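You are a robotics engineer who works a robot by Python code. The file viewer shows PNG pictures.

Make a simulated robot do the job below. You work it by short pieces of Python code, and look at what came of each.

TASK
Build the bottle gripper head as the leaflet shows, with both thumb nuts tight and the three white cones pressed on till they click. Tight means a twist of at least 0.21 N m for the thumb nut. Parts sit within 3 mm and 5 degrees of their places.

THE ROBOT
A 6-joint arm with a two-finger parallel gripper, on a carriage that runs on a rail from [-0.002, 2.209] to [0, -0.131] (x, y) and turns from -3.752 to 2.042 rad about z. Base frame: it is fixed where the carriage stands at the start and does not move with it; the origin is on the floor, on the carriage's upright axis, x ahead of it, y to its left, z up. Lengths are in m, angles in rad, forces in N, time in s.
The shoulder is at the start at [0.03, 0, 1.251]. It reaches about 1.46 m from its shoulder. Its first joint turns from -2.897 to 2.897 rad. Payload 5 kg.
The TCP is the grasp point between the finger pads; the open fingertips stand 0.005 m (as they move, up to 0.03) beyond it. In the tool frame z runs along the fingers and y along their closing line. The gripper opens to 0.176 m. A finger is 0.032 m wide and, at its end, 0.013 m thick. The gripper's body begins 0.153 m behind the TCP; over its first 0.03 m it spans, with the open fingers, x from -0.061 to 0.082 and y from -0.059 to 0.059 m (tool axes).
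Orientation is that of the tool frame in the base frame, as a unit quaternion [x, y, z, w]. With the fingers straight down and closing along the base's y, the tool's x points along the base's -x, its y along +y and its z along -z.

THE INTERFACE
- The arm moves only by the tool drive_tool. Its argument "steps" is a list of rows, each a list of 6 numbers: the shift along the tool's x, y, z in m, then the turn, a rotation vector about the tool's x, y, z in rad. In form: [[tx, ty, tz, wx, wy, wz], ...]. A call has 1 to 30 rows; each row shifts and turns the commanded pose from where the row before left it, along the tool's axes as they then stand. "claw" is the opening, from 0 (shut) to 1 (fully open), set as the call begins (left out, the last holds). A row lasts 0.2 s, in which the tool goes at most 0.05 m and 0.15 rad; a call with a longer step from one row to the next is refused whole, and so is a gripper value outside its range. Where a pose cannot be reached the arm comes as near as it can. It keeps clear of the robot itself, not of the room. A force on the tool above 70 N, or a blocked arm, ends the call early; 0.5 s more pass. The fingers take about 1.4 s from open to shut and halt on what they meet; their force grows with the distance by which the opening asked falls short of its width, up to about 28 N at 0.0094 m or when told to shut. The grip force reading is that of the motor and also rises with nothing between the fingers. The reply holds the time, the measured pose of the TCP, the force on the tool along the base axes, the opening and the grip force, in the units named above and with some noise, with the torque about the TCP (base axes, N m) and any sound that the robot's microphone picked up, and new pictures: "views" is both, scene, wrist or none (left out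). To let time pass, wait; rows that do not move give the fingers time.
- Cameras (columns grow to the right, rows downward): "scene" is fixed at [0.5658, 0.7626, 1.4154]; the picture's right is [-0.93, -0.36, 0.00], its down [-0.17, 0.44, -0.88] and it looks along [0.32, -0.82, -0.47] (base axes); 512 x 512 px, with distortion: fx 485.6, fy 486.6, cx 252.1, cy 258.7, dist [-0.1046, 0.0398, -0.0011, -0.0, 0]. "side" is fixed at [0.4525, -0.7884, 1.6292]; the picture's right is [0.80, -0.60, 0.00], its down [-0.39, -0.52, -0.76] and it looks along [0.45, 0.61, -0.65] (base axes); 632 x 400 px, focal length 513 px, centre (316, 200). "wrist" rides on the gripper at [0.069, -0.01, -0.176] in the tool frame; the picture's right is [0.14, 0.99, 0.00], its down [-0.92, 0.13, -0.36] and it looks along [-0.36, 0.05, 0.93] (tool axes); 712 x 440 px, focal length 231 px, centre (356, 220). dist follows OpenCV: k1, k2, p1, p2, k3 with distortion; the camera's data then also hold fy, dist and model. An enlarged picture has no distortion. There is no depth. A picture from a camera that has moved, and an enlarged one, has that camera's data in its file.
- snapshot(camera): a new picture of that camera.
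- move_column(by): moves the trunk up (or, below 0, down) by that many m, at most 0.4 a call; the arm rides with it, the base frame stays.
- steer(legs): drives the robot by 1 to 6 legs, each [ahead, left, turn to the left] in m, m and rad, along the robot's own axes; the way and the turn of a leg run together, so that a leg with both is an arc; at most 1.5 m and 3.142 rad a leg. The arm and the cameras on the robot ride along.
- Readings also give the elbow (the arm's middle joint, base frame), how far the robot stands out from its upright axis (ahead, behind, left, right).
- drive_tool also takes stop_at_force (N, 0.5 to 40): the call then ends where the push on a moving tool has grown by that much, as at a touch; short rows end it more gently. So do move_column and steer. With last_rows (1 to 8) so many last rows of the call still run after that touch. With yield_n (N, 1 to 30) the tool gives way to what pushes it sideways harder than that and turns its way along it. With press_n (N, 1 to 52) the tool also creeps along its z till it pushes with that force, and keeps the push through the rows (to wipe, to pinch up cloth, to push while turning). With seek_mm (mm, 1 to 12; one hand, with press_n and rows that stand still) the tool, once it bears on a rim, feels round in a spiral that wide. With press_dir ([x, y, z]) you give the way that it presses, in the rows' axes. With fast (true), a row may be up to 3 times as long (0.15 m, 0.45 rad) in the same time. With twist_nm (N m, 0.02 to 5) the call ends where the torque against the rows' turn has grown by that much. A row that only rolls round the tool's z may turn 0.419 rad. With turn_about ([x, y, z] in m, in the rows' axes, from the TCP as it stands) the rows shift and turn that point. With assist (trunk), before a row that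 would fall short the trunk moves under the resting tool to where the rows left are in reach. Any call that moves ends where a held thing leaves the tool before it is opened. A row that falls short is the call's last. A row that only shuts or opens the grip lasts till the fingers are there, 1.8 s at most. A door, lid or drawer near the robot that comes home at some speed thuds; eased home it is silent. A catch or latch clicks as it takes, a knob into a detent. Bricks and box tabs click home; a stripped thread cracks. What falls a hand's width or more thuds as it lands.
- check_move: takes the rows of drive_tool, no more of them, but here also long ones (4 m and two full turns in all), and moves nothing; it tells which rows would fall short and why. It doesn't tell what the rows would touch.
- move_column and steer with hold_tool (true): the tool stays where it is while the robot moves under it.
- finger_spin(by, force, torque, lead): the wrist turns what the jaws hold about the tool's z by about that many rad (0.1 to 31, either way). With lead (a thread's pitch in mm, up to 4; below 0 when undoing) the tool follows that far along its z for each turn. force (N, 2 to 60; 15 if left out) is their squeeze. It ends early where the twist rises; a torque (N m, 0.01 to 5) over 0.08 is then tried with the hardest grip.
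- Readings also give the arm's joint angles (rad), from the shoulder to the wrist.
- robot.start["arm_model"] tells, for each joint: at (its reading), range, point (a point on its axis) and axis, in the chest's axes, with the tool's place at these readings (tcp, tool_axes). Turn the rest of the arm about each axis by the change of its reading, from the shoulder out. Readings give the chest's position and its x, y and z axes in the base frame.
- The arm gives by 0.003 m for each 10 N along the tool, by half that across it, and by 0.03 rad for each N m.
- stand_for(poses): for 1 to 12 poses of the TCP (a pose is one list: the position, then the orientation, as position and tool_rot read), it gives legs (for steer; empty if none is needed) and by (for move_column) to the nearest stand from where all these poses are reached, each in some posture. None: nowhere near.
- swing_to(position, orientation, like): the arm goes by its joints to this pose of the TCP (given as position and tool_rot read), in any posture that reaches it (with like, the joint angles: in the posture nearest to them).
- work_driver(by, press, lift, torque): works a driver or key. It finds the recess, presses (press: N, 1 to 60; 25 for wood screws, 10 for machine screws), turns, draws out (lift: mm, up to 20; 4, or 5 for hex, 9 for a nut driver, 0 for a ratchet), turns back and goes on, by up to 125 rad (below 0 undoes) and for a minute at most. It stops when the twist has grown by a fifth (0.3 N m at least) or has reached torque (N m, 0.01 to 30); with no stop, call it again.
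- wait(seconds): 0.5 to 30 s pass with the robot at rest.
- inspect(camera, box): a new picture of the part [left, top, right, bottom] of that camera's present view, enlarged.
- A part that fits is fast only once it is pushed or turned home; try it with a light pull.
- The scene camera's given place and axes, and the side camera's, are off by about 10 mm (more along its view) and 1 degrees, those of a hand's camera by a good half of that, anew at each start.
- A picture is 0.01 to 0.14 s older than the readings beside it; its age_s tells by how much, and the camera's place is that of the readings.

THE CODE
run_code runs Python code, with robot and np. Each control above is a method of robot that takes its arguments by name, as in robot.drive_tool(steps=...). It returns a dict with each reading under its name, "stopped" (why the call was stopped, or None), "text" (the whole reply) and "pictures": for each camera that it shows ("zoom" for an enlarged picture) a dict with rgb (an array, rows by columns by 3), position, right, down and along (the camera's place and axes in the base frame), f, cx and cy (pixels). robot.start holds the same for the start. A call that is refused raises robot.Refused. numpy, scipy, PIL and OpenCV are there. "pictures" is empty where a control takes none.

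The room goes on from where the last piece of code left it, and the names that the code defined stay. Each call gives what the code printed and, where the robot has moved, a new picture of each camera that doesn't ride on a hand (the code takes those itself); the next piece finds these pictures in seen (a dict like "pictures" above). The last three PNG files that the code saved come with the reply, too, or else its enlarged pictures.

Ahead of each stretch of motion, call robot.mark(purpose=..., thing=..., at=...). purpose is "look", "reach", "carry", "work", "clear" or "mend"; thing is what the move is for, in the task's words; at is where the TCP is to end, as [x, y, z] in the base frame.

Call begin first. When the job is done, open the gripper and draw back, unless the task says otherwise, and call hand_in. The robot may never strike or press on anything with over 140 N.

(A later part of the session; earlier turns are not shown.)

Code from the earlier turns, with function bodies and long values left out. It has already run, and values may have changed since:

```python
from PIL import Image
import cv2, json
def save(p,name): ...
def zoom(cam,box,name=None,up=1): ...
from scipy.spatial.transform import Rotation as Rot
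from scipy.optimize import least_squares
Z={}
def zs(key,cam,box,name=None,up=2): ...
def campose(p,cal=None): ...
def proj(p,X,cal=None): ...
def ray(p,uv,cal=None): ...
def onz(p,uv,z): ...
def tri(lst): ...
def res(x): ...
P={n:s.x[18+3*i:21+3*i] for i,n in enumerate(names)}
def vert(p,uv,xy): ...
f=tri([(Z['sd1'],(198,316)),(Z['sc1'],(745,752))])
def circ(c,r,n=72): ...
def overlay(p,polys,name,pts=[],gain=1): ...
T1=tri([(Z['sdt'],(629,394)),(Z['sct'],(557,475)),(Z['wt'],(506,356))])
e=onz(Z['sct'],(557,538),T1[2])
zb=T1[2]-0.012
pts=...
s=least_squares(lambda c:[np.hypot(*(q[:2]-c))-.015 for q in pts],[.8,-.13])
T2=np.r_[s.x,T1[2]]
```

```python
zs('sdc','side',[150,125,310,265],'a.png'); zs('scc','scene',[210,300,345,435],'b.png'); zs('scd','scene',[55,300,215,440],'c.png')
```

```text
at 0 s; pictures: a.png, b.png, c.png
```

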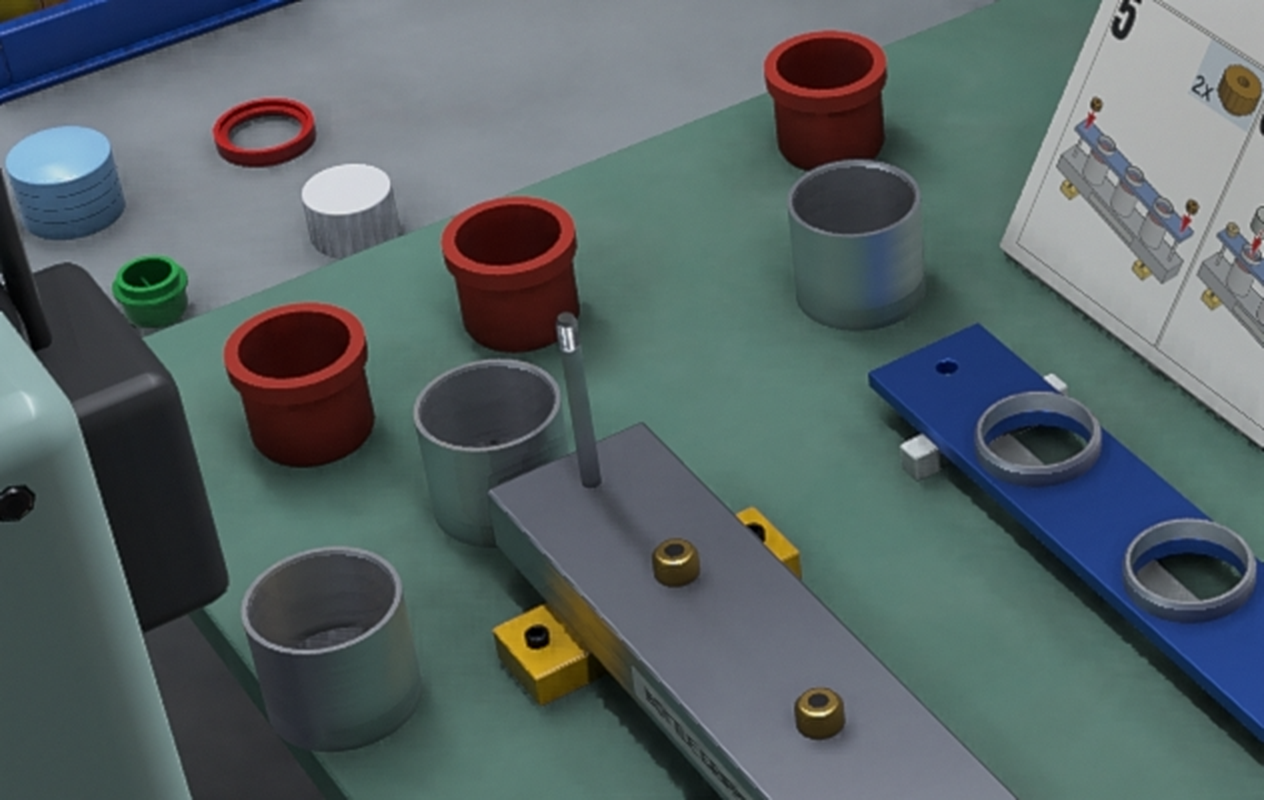

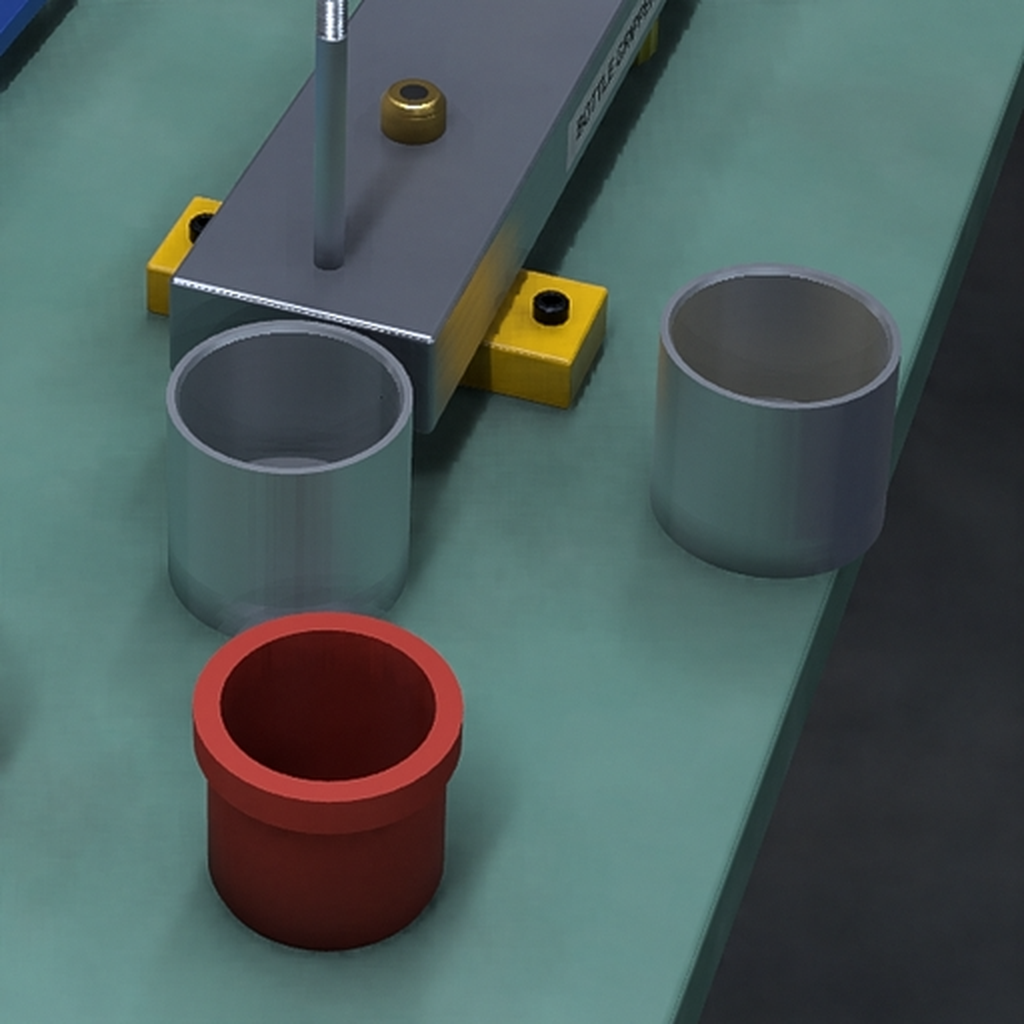

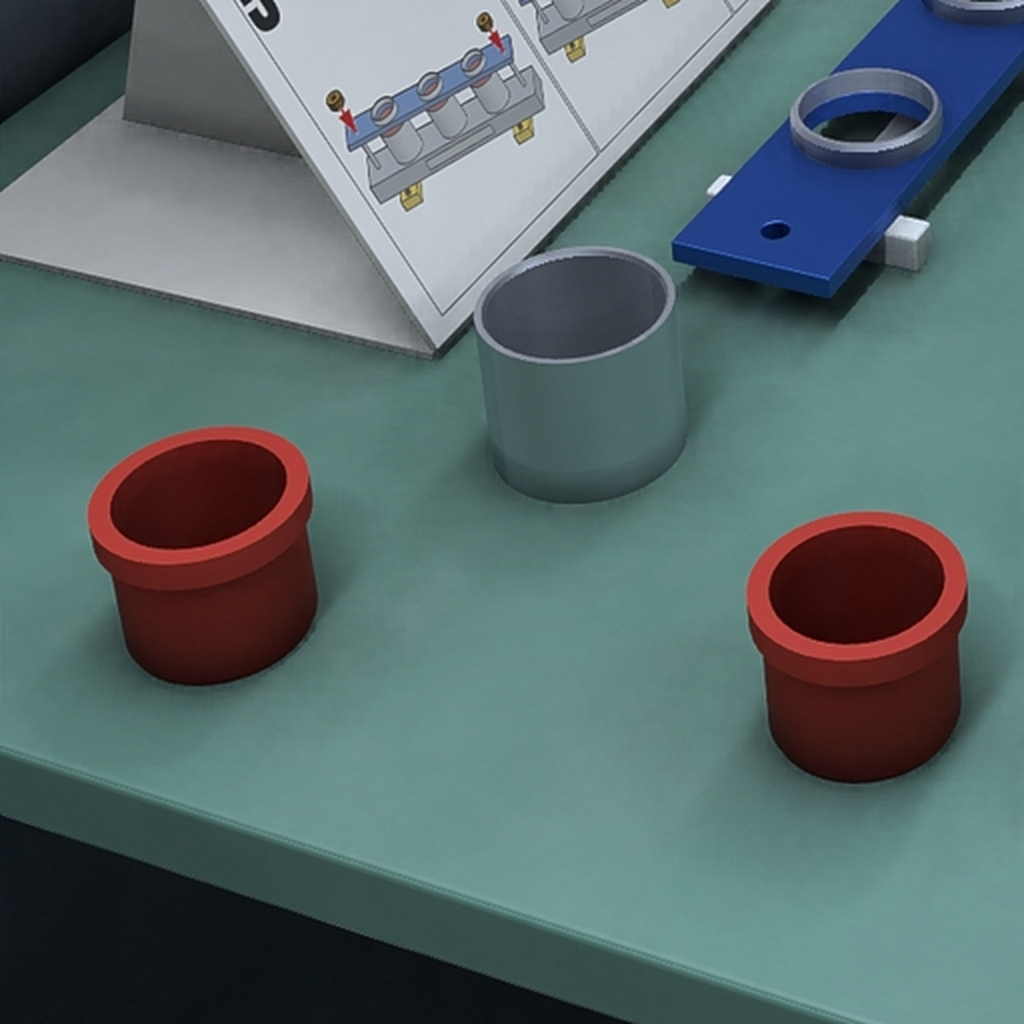

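```python
new={'sdc':dict(G1=(323,601),G2=(487,405),G3=(855,197),R1=(296,345),R2=(509,235),R3=(825,64)),
     'scc':dict(G1=(779,335),G2=(290,396),R1=(328,706)),
     'scd':dict(G3=(576,305),R2=(858,586),R3=(199,495))}
for n in ['G1','G2','G3','R1','R2','R3']:
    P[n]=tri([(Z[k],new[k][n]) for k in new if n in new[k]]); print(n,P[n])
from scipy.ndimage import map_coordinates, gaussian_filter
def edges(p,c,r,w=4,amask=None,n=90,sign=0,ch=None,thr=4):
    img=gaussian_filter(p['rgb'].astype(float),(0.8,0.8,0))
    X=circ(c,r,n); uv=proj(p,X)/p['up']; t=np.roll(uv,-1,0)-np.roll(uv,1,0); nn=np.c_[t[:,1],-t[:,0]]; nn/=np.linalg.norm(nn,axis=1)[:,None]
    cc=uv.mean(0); nn*=np.sign(((uv-cc)*nn).sum(1))[:,None]
    ss=np.arange(-w,w+.01,.25); out=[]
    for i in range(n):
        if amask is not None and not amask(i*360/n): continue
        q=uv[i]+ss[:,None]*nn[i]-0.5
        if q.min()<1 or q[:,0].max()>img.shape[1]-2 or q[:,1].max()>img.shape[0]-2: continue
        v=np.stack([map_coordinates(img[...,k],[q[:,1],q[:,0]],order=1) for k in range(3)],1)
        d=(v[4:]-v[:-4])
        if ch is not None: g=d@np.array(ch)*(sign or 1)
        elif sign: g=d.mean(1)*sign
        else: g=np.linalg.norm(d,axis=1)
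        j=np.argmax(g)
        if g[j]<thr or j==0 or j==len(g)-1: continue
        m=(g>0.6*g[j])&(abs(np.arange(len(g))-j)<=6); s0=(ss[2:-2][m]*(g[m]-.6*g[j])).sum()/(g[m]-.6*g[j]).sum()
        out.append((uv[i]+s0*nn[i])*p['up'])
    return np.array(out)
def cres(p,E,c,r,cal=None):
    o,R=campose(p,cal); d=np.c_[(E[:,0]/p['up']-p['cx'])/p['f'],(E[:,1]/p['up']-p['cy'])/p['f'],np.ones(len(E))]@R.T
    X=o+d*((c[2]-o[2])/d[:,2])[:,None]; return np.hypot(X[:,0]-c[0],X[:,1]-c[1])-r
def fitc(views,c,r,fixz=False,fixr=False,ws=(5,3,2),**kw):
    c=np.array(c,float)
    for w in ws:
        Es=[edges(p,c,r,w,**kw) for p in views]
        def f(x):
            return np.concatenate([cres(p,E,x[:3],x[3]) for p,E in zip(views,Es) if len(E)]+[[(x[2]-c[2])*(1e3 if fixz else 0),(x[3]-r)*(1e3 if fixr else 0)]])*1000
        s=least_squares(f,np.r_[c,r],loss='cauchy',f_scale=.2,x_scale=.001); c,r=s.x[:3],s.x[3]
    return c,r,np.median(abs(s.fun)),[len(E) for E in Es]
for n in ['G1','G2','G3','R1','R2','R3']:
    vs=[Z[k] for k in new if n in new[k]]
    print(n,fitc(vs,P[n],.0255 if n[0]=='G' else .0195))
for n in ['K1','K2','K3']: print(n,fitc([Z['w1']],P[n],.0275,fixz=True,sign=-1))
def radius(p,c,a,b): return np.linalg.norm(onz(p,a,c[2])-onz(p,b,c[2]))/2
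print('G',radius(Z['scc'],P['G2'],(167,398),(413,396)),radius(Z['scc'],P['G2'],(178,398),(402,396)))
print('R',radius(Z['scc'],P['R1'],(193,708),(464,706)),radius(Z['scc'],P['R1'],(220,706),(435,704)))
e=onz(Z['scc'],(328,801),P['R1'][2]); print('flange',vert(Z['scc'],(328,834),e))
e=onz(Z['scc'],(775,408),P['G1'][2]); print('cup bottom',vert(Z['scc'],(770,577),e))
zt=0.8205
print('edge',onz(Z['scc'],(700,975),zt),onz(Z['scc'],(1010,50),zt),onz(Z['scd'],(0,750),zt),onz(Z['scd'],(860,1020),zt))
print('leaflet',onz(Z['scd'],(440,350),zt),onz(Z['sd1'],(1204,422),zt))
zs('sdf','side',[0,0,632,400]);zs('scf','scene',[0,0,512,512])
overlay(Z['scc'],[circ(P['R1']*[1,1,0]+[0,0,zt],.0228),circ(P['G1']*[1,1,0]+[0,0,zt],.026)],'a.png')
```

```text
G1 [0.6997 0.0425 0.8719]
G2 [0.8044 0.1093 0.8721]
G3 [1.0043 0.1405 0.8718]
R1 [0.7612 0.2006 0.8668]
R2 [0.8705 0.2163 0.8665]
R3 [1.0582 0.2488 0.8662]
G1 (array([0.6994, 0.044 , 0.8715]), np.float64(0.027290740173935363), np.float64(0.14927958341273), [85, 77])
G2 (array([0.8045, 0.1103, 0.8714]), np.float64(0.027189473613382906), np.float64(0.18223323483588377), [85, 70])
G3 (array([1.0043, 0.1404, 0.8722]), np.float64(0.027615363519088602), np.float64(0.1230940656482462), [80, 74])
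R1 (array([ 0.4523, -0.7875,  1.6346]), np.float64(3.048622805421664e-05), np.float64(0.00010881813268658865), [90, 0])
R2 (array([0.8702, 0.216 , 0.8672]), np.float64(0.023043257741466188), np.float64(0.13546008815166002), [90, 76])
R3 (array([1.0577, 0.2482, 0.8668]), np.float64(0.022961662619807834), np.float64(0.2238703871607628), [90, 62])
K1 (array([ 0.853 , -0.3671,  0.8497]), np.float64(0.030224475140825786), np.float64(0.06482704270698372), [90])
K2 (array([ 0.9406, -0.3766,  0.8498]), np.float64(0.030291737363089394), np.float64(0.06329714328856713), [90])
K3 (array([ 1.0611, -0.4117,  0.8498]), np.float64(0.03036382466846967), np.float64(0.10611917043980117), [90])
G 0.029739179039024084 0.0270802726022562
R 0.029480876342517403 0.023406766007531155
flange [0.7512 0.2273 0.8575]
cup bottom [0.6916 0.0706 0.82  ]
edge [0.6746 0.2019 0.8205] [ 0.6811 -0.1921  0.8205] [1.0831 0.3117 0.8205] [0.8249 0.3095 0.8205]
leaflet [1.0735 0.1187 0.8205] [ 1.0898 -0.2954  0.8205]
at 0 s; pictures: a.png
```

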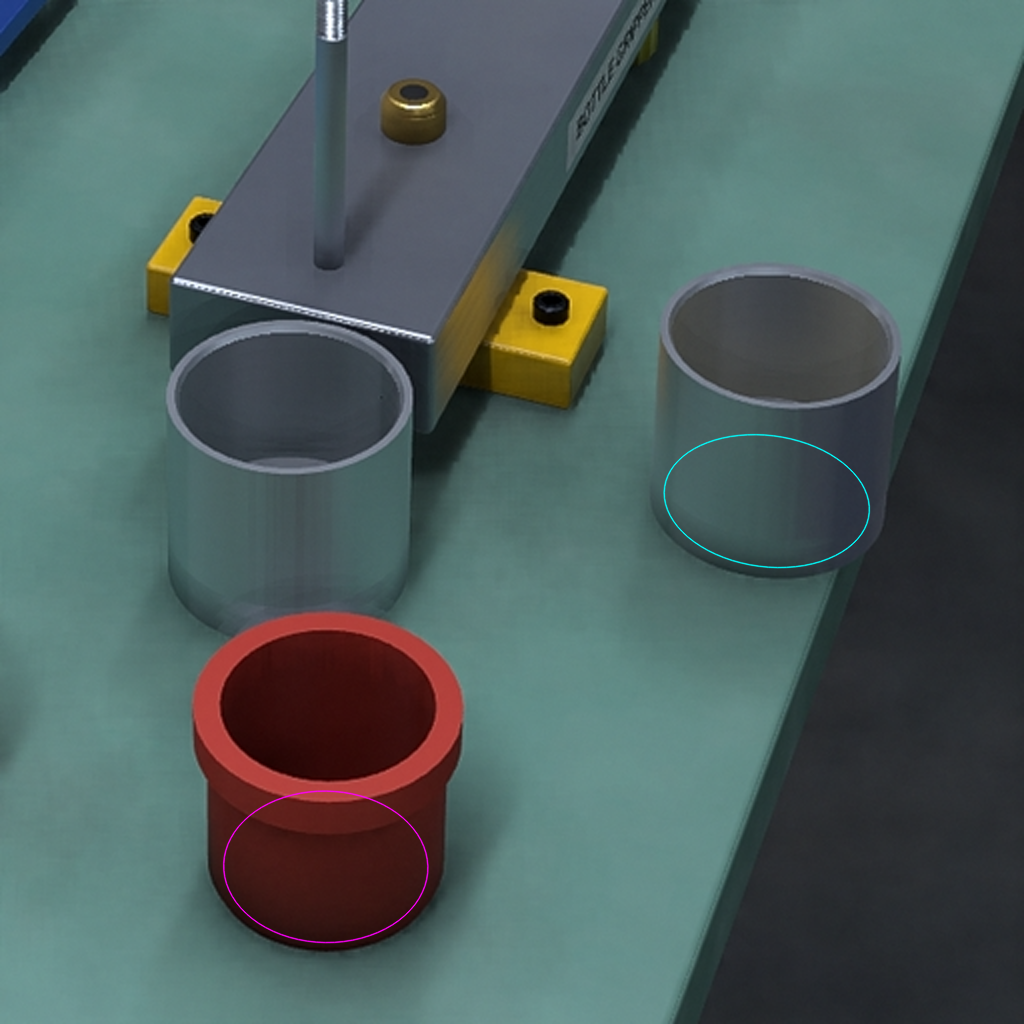

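```python
def Rd(yaw,pitch=0.):
    x=np.array([np.cos(yaw),np.sin(yaw),0]); z=np.array([0,0,-1.]); R=np.array([x,np.cross(z,x),z]).T
    return R@Rot.from_rotvec([0,pitch,0]).as_matrix()
ST={'p':np.array(robot.start['position']),'R':Rot.from_quat(robot.start['tool_rot']).as_matrix()}
CMD={'p':ST['p'].copy(),'R':ST['R'].copy()}
LOG=[]
def upd(r,show=True):
    ST['p']=np.array(r['position']); ST['R']=Rot.from_quat(r['tool_rot']).as_matrix(); ST['r']=r; LOG.append({k:v for k,v in r.items() if k!='pictures'})
    if show:
        extra=[l for l in r['text'].split('\n') if not l.startswith(('time_s','position','tool_rot','ft_','finger_gap','finger_force','joint angles','elbow','trunk travel','robot x','stands out','chest'))]
        print('t %.1f'%r['time_s'],'p',ST['p'],'cmd-p mm',np.round((CMD['p']-ST['p'])*1e3,1),'rot err',np.round(Rot.from_matrix(CMD['R']@ST['R'].T).as_rotvec(),4),'F',r['ft_force'],'T',r['ft_torque'],'gap',r['finger_gap'],'gf',r['finger_force'],'stop',r['stopped'],extra)
    return r
def rows_from(poses,p0=None,R0=None):
    p=CMD['p'] if p0 is None else p0; R=CMD['R'] if R0 is None else R0; rows=[]
    for q,S in poses:
        rows.append([float(v) for v in np.r_[R.T@(q-p),Rot.from_matrix(R.T@S).as_rotvec()]]); p,R=q,S
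    return rows
def plan(wps,v=0.045,w=0.13,blend=0.03,ease=True):
    # waypoints (pos,R or None) -> flowing list of poses
    ps=[CMD['p']];Rs=[CMD['R']]
    for q in wps:
        if isinstance(q,tuple): ps.append(np.array(q[0],float));Rs.append(q[1])
        else: ps.append(np.array(q,float));Rs.append(Rs[-1])
    D=[];RV=[]
    for i in range(len(ps)-1):
        rv=Rot.from_matrix(Rs[i+1]@Rs[i].T).as_rotvec(); RV.append(rv)
        D.append(max(np.linalg.norm(ps[i+1]-ps[i]),np.linalg.norm(rv)*v/w,1e-9))
    S=np.r_[0,np.cumsum(D)]
    def at(s):
        i=min(max(np.searchsorted(S,s,'right')-1,0),len(D)-1); u=(s-S[i])/D[i]
        return ps[i]+u*(ps[i+1]-ps[i]),Rot.from_rotvec(RV[i]*u).as_matrix()@Rs[i]
    def atb(s):
        p,R=at(s)
        for i in range(1,len(S)-1):
            b=min(blend,D[i-1]/2,D[i]/2)
            if abs(s-S[i])<b:
                u=(s-S[i]+b)/(2*b); p=(1-u)**2*at(S[i]-b)[0]+2*u*(1-u)*ps[i]+u*u*at(S[i]+b)[0]
        return p,R
    L=S[-1]; n=1
    while True:
        wt=np.ones(n)
        if ease: wt=np.minimum(1,np.minimum((np.arange(n)+1)/2.5,(n-np.arange(n))/3.))
        if L*wt.max()/wt.sum()<=v: break
        n+=1
    return [atb(s) for s in np.cumsum(wt)/wt.sum()*L]
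def run(poses,gap=None,hold=0,show=True,**kw):
    rows=rows_from(poses)+[[0.]*6]*hold
    if gap is not None: kw['claw']=float(np.clip(gap/0.176,0,1))
    assert len(rows)<=30,len(rows)
    r=robot.drive_tool(steps=rows,**kw)
    if poses: CMD['p'],CMD['R']=poses[-1][0].copy(),poses[-1][1].copy()
    upd(r,show)
    return r
def go(wps,gap=None,hold=0,v=0.045,w=0.13,blend=0.03,ease=True,**kw):
    return run(plan(wps,v,w,blend,ease),gap,hold,**kw)
R90=Rd(np.pi/2)
hov=np.array([0.6997,0.043,0.97])
poses=plan([(hov+[-.01,-.03,.06],R90),hov]); print(len(poses)); print(robot.check_move(steps=rows_from(poses))['text'])
robot.mark(purpose='reach',thing='first grey cup',at=[0.6997,0.043,0.872])
r=run(poses,gap=0.085); print(r['text'])
p=robot.snapshot(camera='wrist')['pictures']['wrist']; Image.fromarray(p['rgb']).resize((1424,880),Image.LANCZOS).save('a.png')
```

```text
17
every row is in reach
t 3.9 p [0.7003 0.0436 0.9678] cmd-p mm [-0.6 -0.6  2.2] rot err [ 0.0028 -0.0028 -0.    ] F [-0.2, -0.4, 1.0] T [0.01, -0.08, 0.02] gap 0.0853 gf 0.0 stop None ["joints allow a turn about the tool's z of: [1.396, -4.538]"]
time_s: 3.9
position: [0.7003, 0.0436, 0.9678]
tool_rot: [0.707, 0.707, -0.002, 0.0]
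ft_force: [-0.2, -0.4, 1.0]
ft_torque: [0.01, -0.08, 0.02]
finger_gap: 0.0853
finger_force: 0.0
joint angles: [-0.066, 0.7, 0.0, 2.053, -0.009, 0.391, 1.644]
elbow: [0.4803, 0.0281, 1.7204]
joints allow a turn about the tool's z of: [1.396, -4.538]
trunk travel left (down, up): [-0.218, 0.132]
robot x, y, heading: [-0.0004, -0.0018, 0.001]
stands out: [0.773, 0.247, 2.439, 0.361]
chest position: [-0.0008, -0.0005, 1.2509]
chest axes: [[1.0, 0.0, 0.0003], [0.0, 1.0, 0.0], [-0.0003, 0.0, 1.0]]
at 4 s; pictures: scene, side, a.png
```

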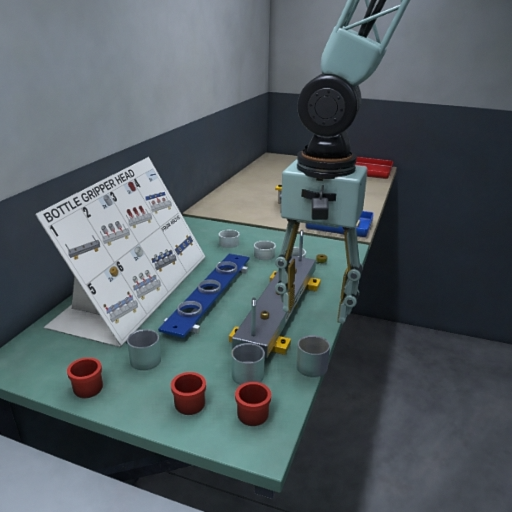

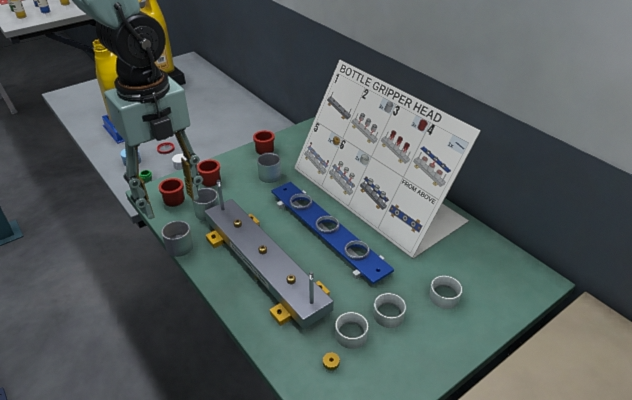

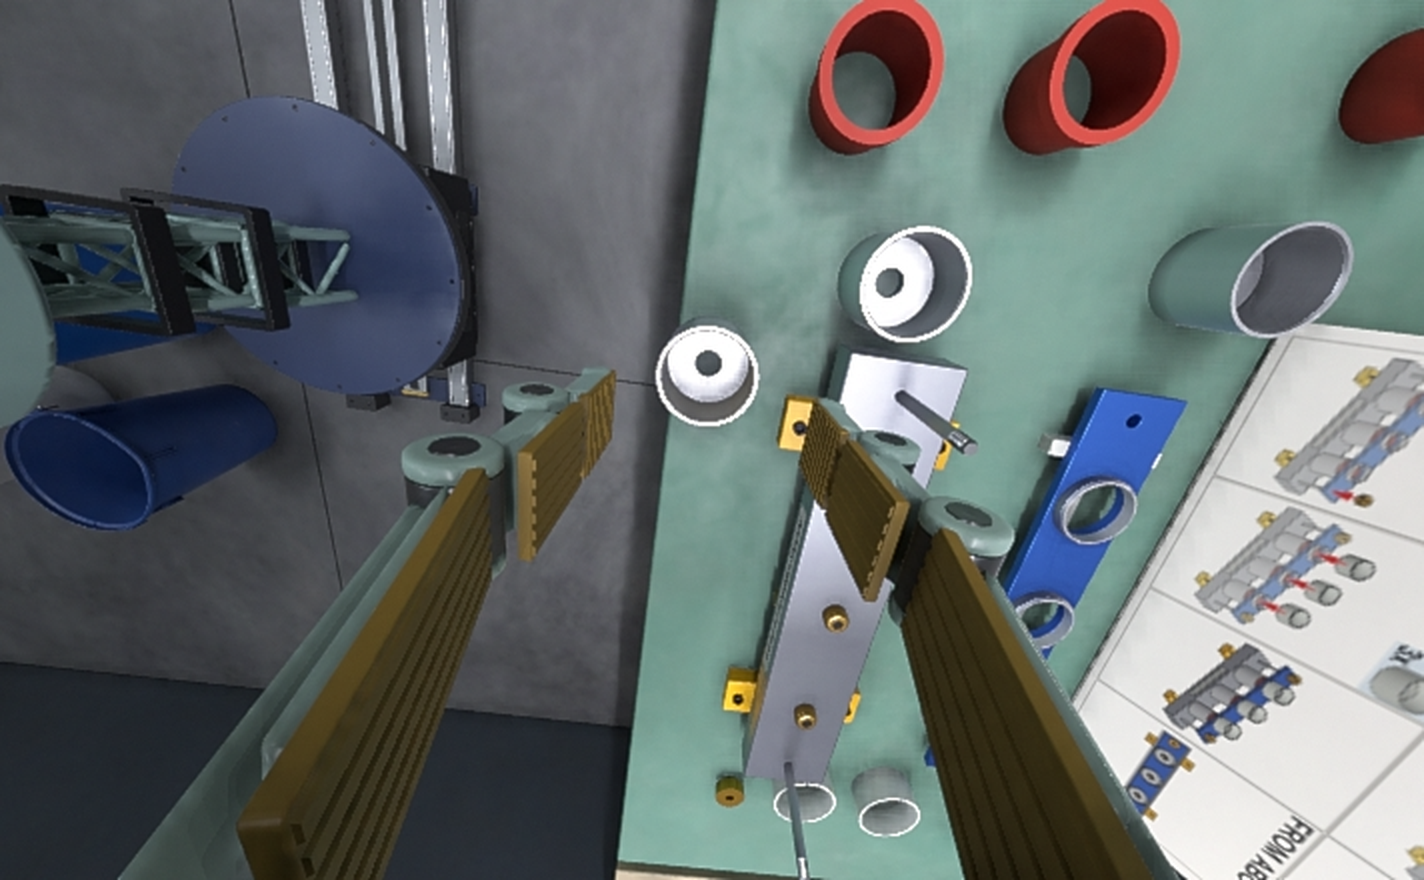

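```python
zs('f_sc','scene',[268,240,372,344],'a.png'); zs('f_sd','side',[110,150,240,232],'b.png'); zs('f_w','wrist',[270,130,500,272],'c.png')
print(Z['f_w']['position'], ST['p']+ST['R']@np.array([.069,-.01,-.176]))
```

```text
[0.6906 0.1122 1.1458] [0.6908 0.1131 1.1436]
at 4 s; pictures: a.png, b.png, c.png
```

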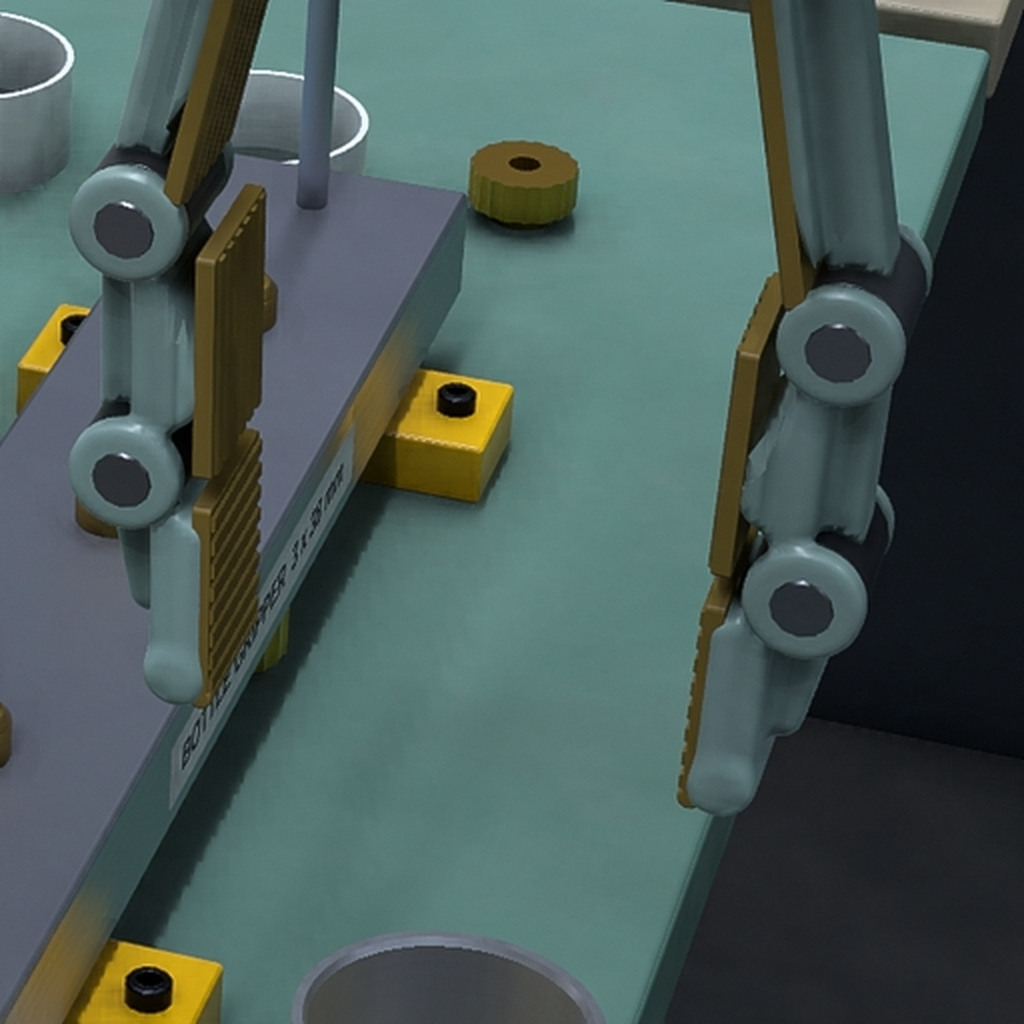

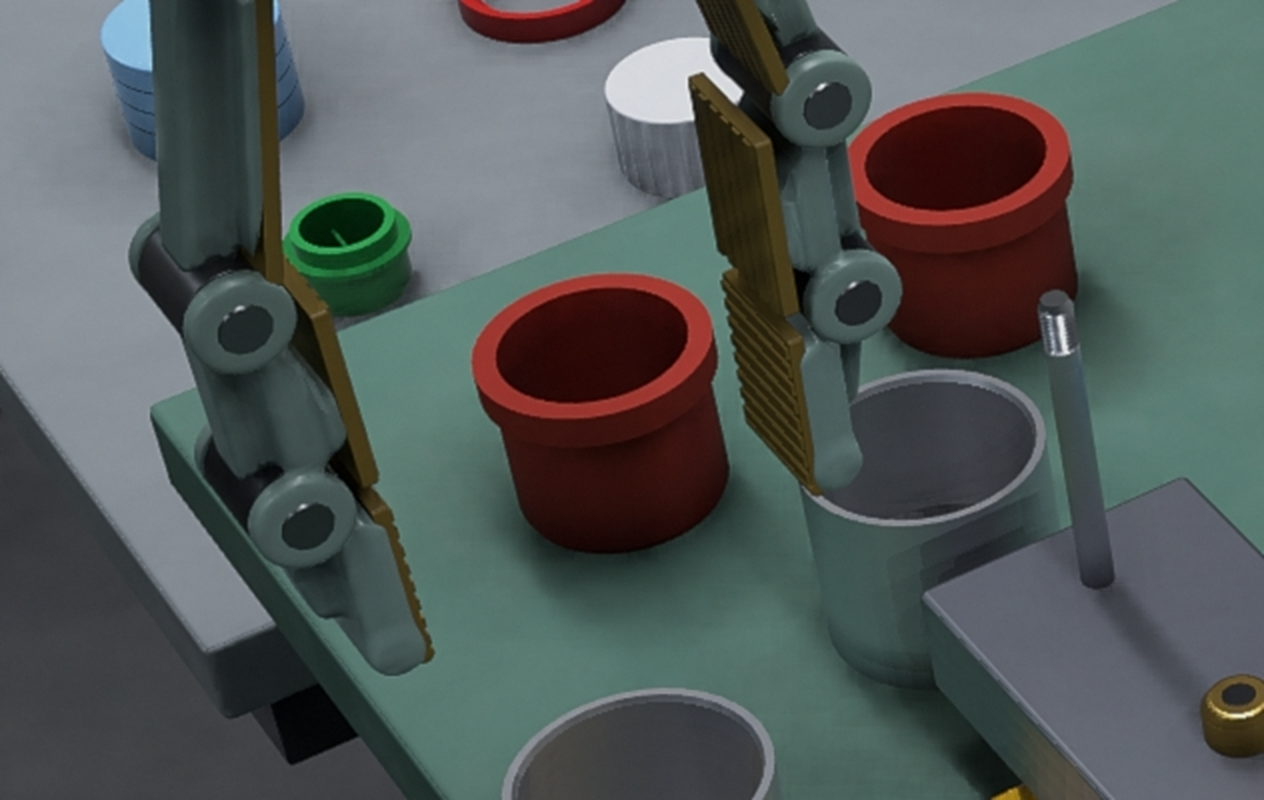

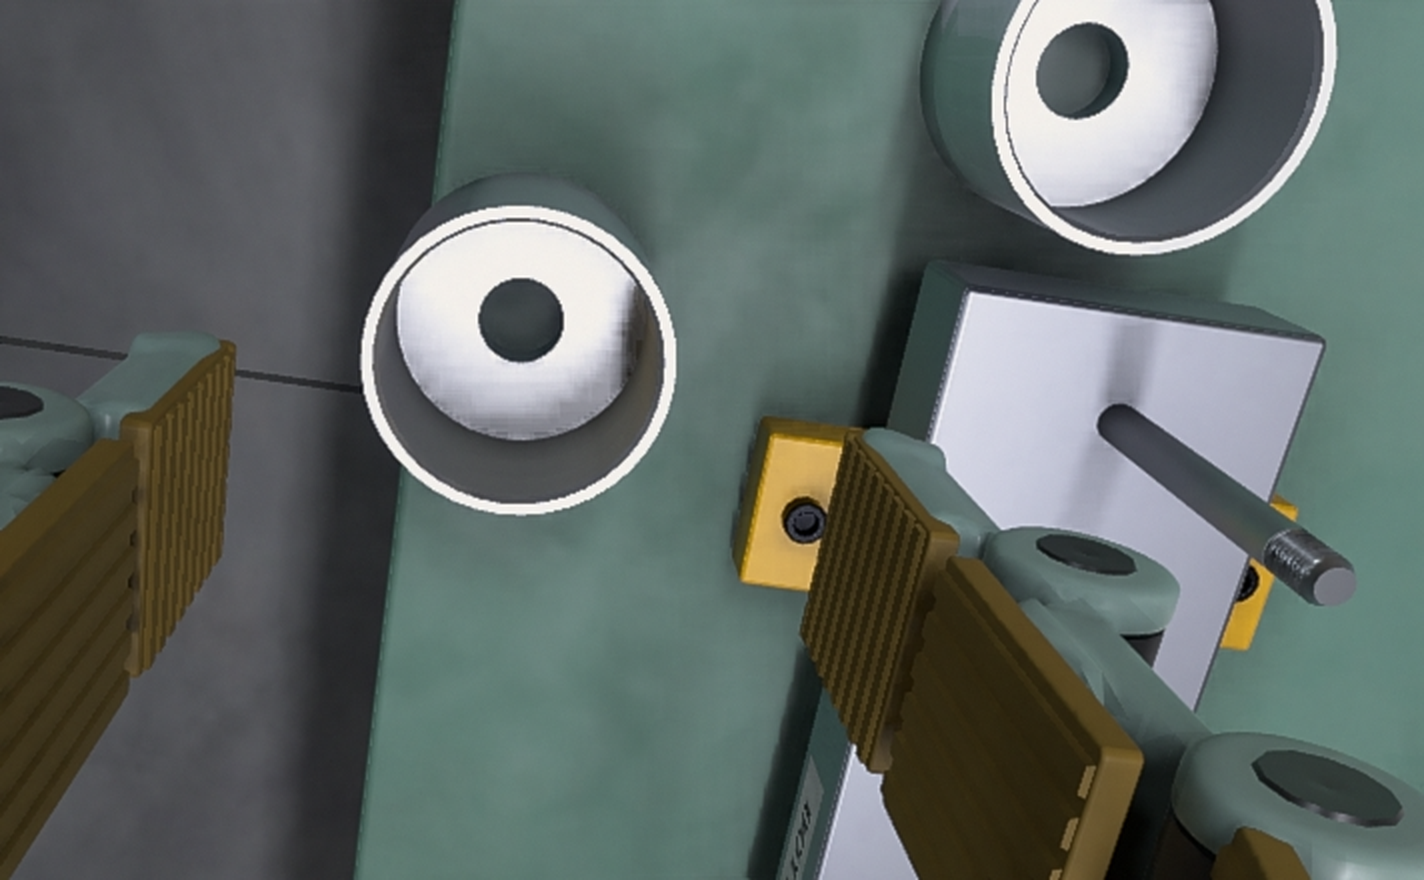

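```python
for i in range(5):
    r=robot.snapshot(camera='wrist'); p=r['pictures']['wrist']; print(p['position'],p['right'],p['along'],p['f'],p['cx'],p['cy'])
print(r['text'])
for k in ('w1','wn','wt'): print(Z[k]['position'],Z[k]['right'],Z[k]['along'])
zs('w2a','wrist',[320,280,560,440],'a.png'); zs('w2b','wrist',[390,0,712,200],'b.png'); zs('w2c','wrist',[180,170,530,300],'c.png')
```

```text
[0.6906 0.1122 1.1458] [ 0.9905  0.1376 -0.0022] [ 0.0483 -0.3622 -0.9309] 230.9 356.0 220.0
[0.6906 0.1122 1.1458] [ 0.9905  0.1376 -0.0022] [ 0.0483 -0.3622 -0.9309] 230.9 356.0 220.0
[0.6906 0.1122 1.1458] [ 0.9905  0.1376 -0.0022] [ 0.0483 -0.3622 -0.9309] 230.9 356.0 220.0
[0.6906 0.1122 1.1458] [ 0.9905  0.1376 -0.0022] [ 0.0483 -0.3622 -0.9309] 230.9 356.0 220.0
[0.6906 0.1122 1.1458] [ 0.9905  0.1376 -0.0022] [ 0.0483 -0.3622 -0.9309] 230.9 356.0 220.0
taken
[ 0.3946 -0.4995  1.3917] [-0.1381  0.9904  0.0009] [ 0.359   0.0509 -0.9319]
[ 0.3946 -0.4995  1.3917] [-0.1381  0.9904  0.0009] [ 0.359   0.0509 -0.9319]
[ 0.3946 -0.4995  1.3917] [-0.1381  0.9904  0.0009] [ 0.359   0.0509 -0.9319]
at 4 s; pictures: a.png, b.png, c.png
```

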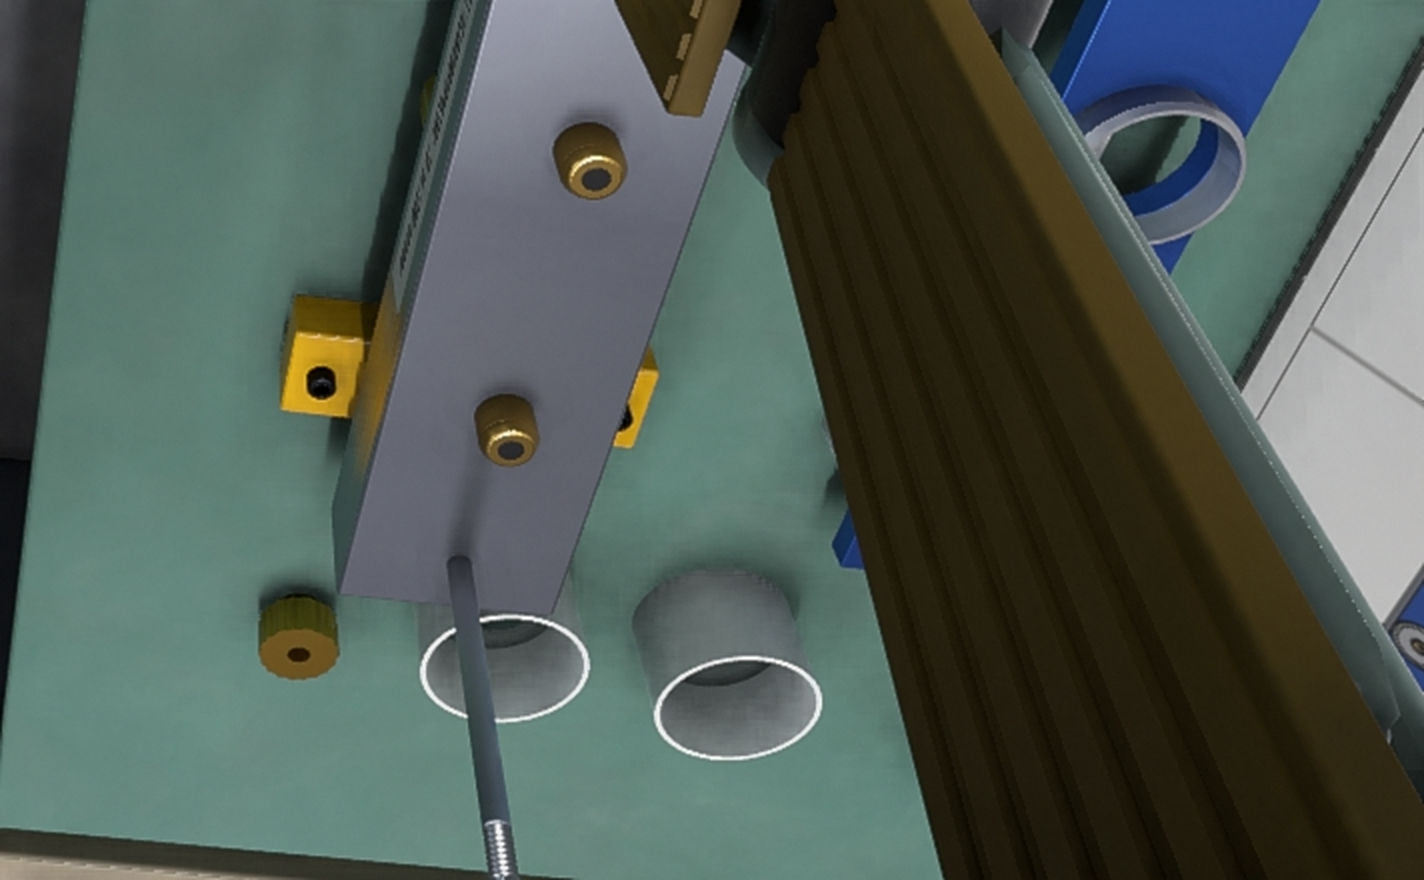

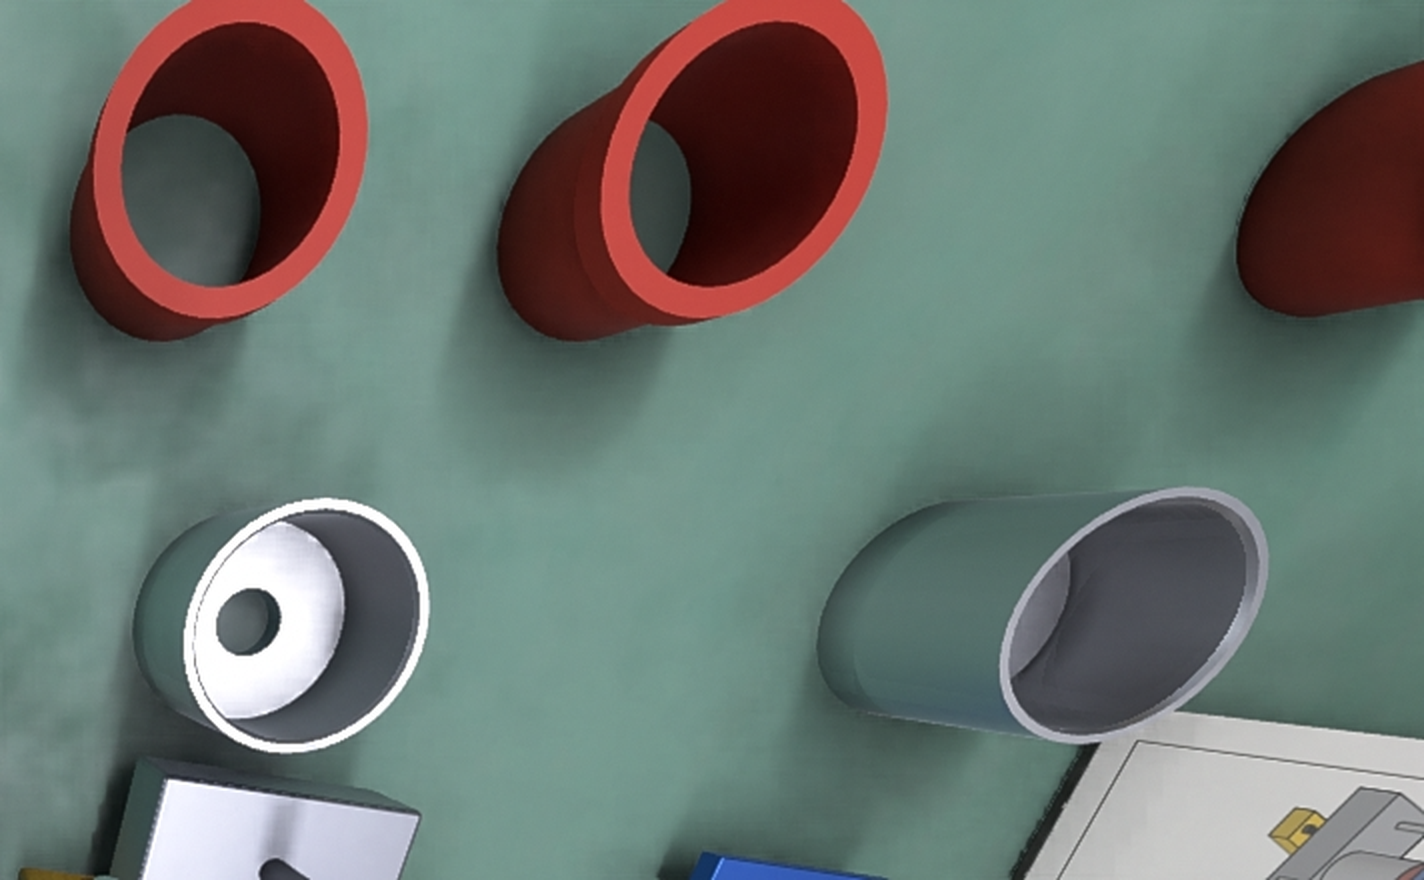

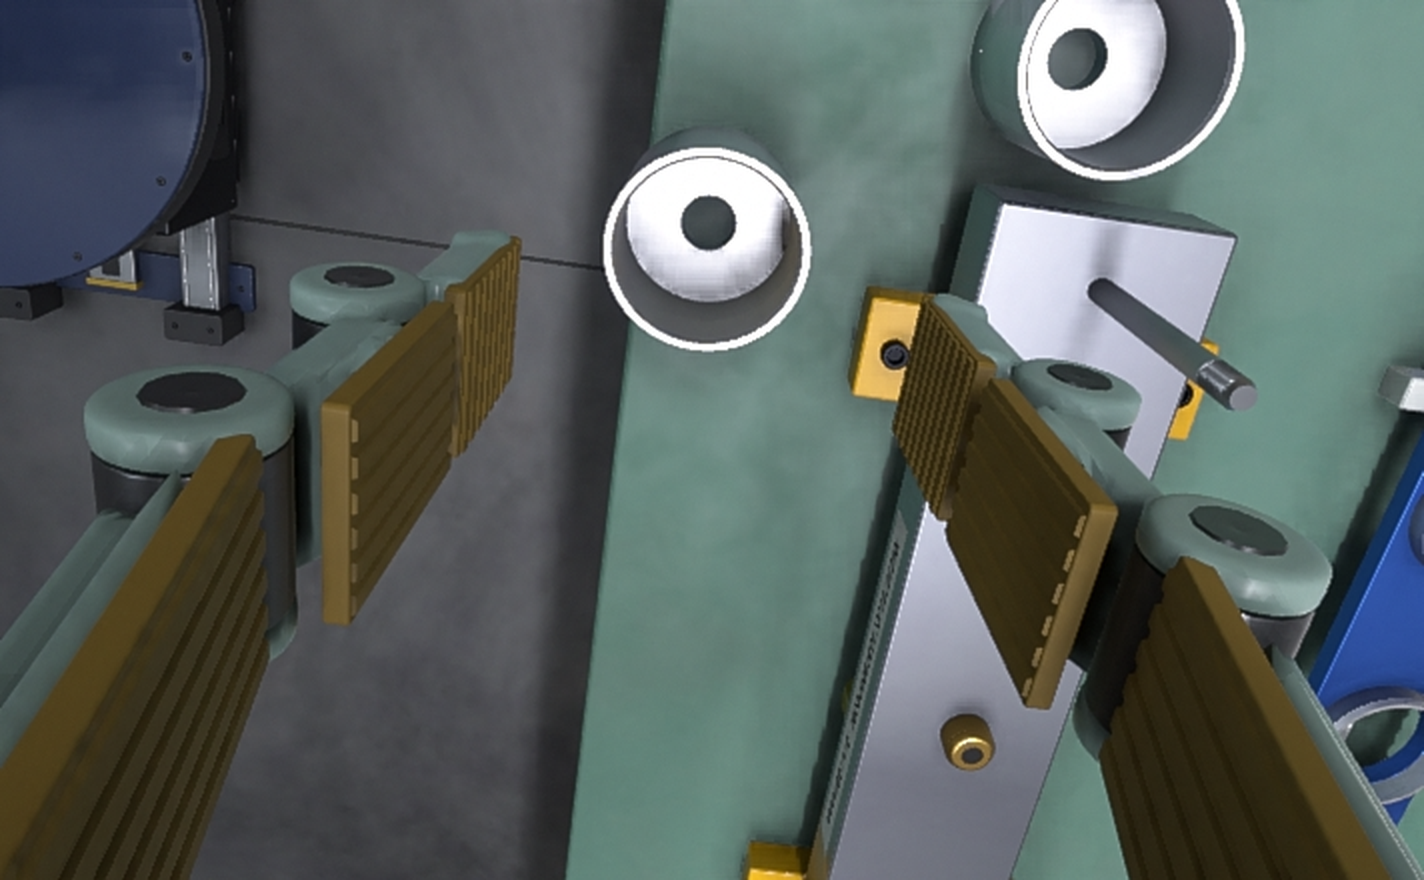

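```python
for i in range(2):
    r=upd(robot.wait(seconds=0.5)); p=robot.snapshot(camera='wrist')['pictures']['wrist']; print(r['tool_rot'],r['joint angles'],p['position'],p['right'],p['along'],ST['R'].T@(p['position']-ST['p']))
print(r.keys())
```

```text
t 4.4 p [0.7005 0.0434 0.9675] cmd-p mm [-0.8 -0.4  2.5] rot err [ 0.      0.0028 -0.    ] F [0.8, -1.4, 0.2] T [0.0, 0.01, 0.01] gap 0.0853 gf 0.1 stop None ['mean force: [-0.31, 0.3, -0.38]']
[0.707, 0.707, 0.001, 0.001] [-0.065, 0.698, 0.0, 2.056, -0.002, 0.387, 1.635] [0.6898 0.1126 1.1456] [0.9904 0.1382 0.0009] [ 0.0508 -0.3589 -0.932 ] [ 0.0692 -0.0102 -0.1781]
t 4.9 p [0.7006 0.0434 0.9675] cmd-p mm [-0.9 -0.4  2.5] rot err [ 0.      0.0028 -0.    ] F [-0.1, 0.2, -0.3] T [0.02, -0.01, 0.0] gap 0.0853 gf 0.0 stop None ['mean force: [0.16, 0.59, 0.13]']
[0.707, 0.707, 0.001, 0.001] [-0.065, 0.698, 0.0, 2.056, 0.0, 0.386, 1.635] [0.6899 0.1126 1.1456] [0.9904 0.1382 0.0011] [ 0.051  -0.3587 -0.932 ] [ 0.0692 -0.0102 -0.1781]
dict_keys(['stopped', 'text', 'time_s', 'position', 'tool_rot', 'ft_force', 'mean force', 'ft_torque', 'finger_gap', 'finger_force', 'joint angles', 'elbow', 'trunk travel left (down, up)', 'robot x, y, heading', 'stands out', 'chest position', 'chest axes', 'pictures'])
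at 5 s; pictures: scene, side
```

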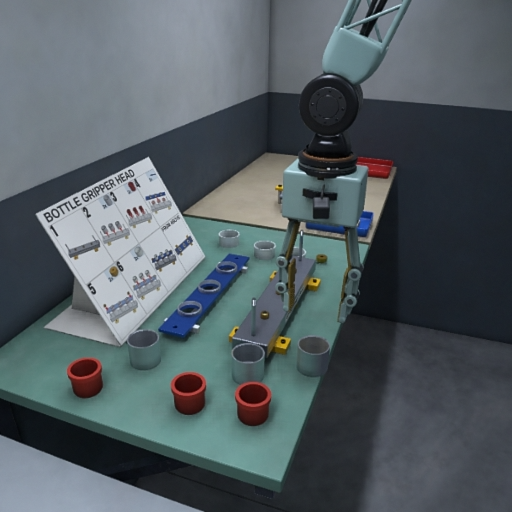

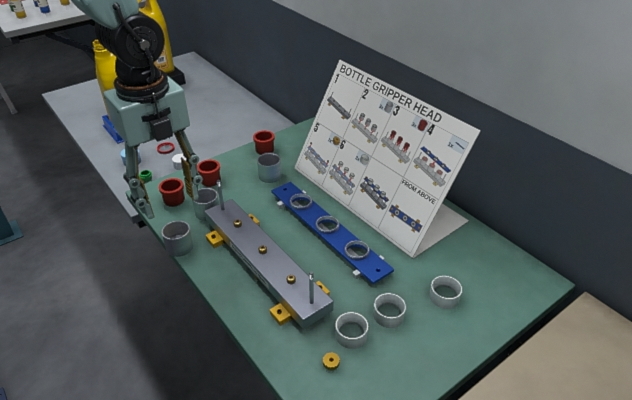

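```python
zs('f_sc','scene',[268,240,372,344],'a.png'); zs('f_sd','side',[110,150,240,232],'b.png'); zs('f_w','wrist',[270,130,500,272])
zs('w2a','wrist',[320,280,560,440]); zs('w2b','wrist',[390,0,712,200]); zs('w2c','wrist',[180,170,530,300],'c.png'); zs('w2d','wrist',[480,170,640,340])
TP={'f':(ST['p'].copy(),ST['R'].copy())}
```

```text
at 5 s; pictures: a.png, b.png, c.png
```

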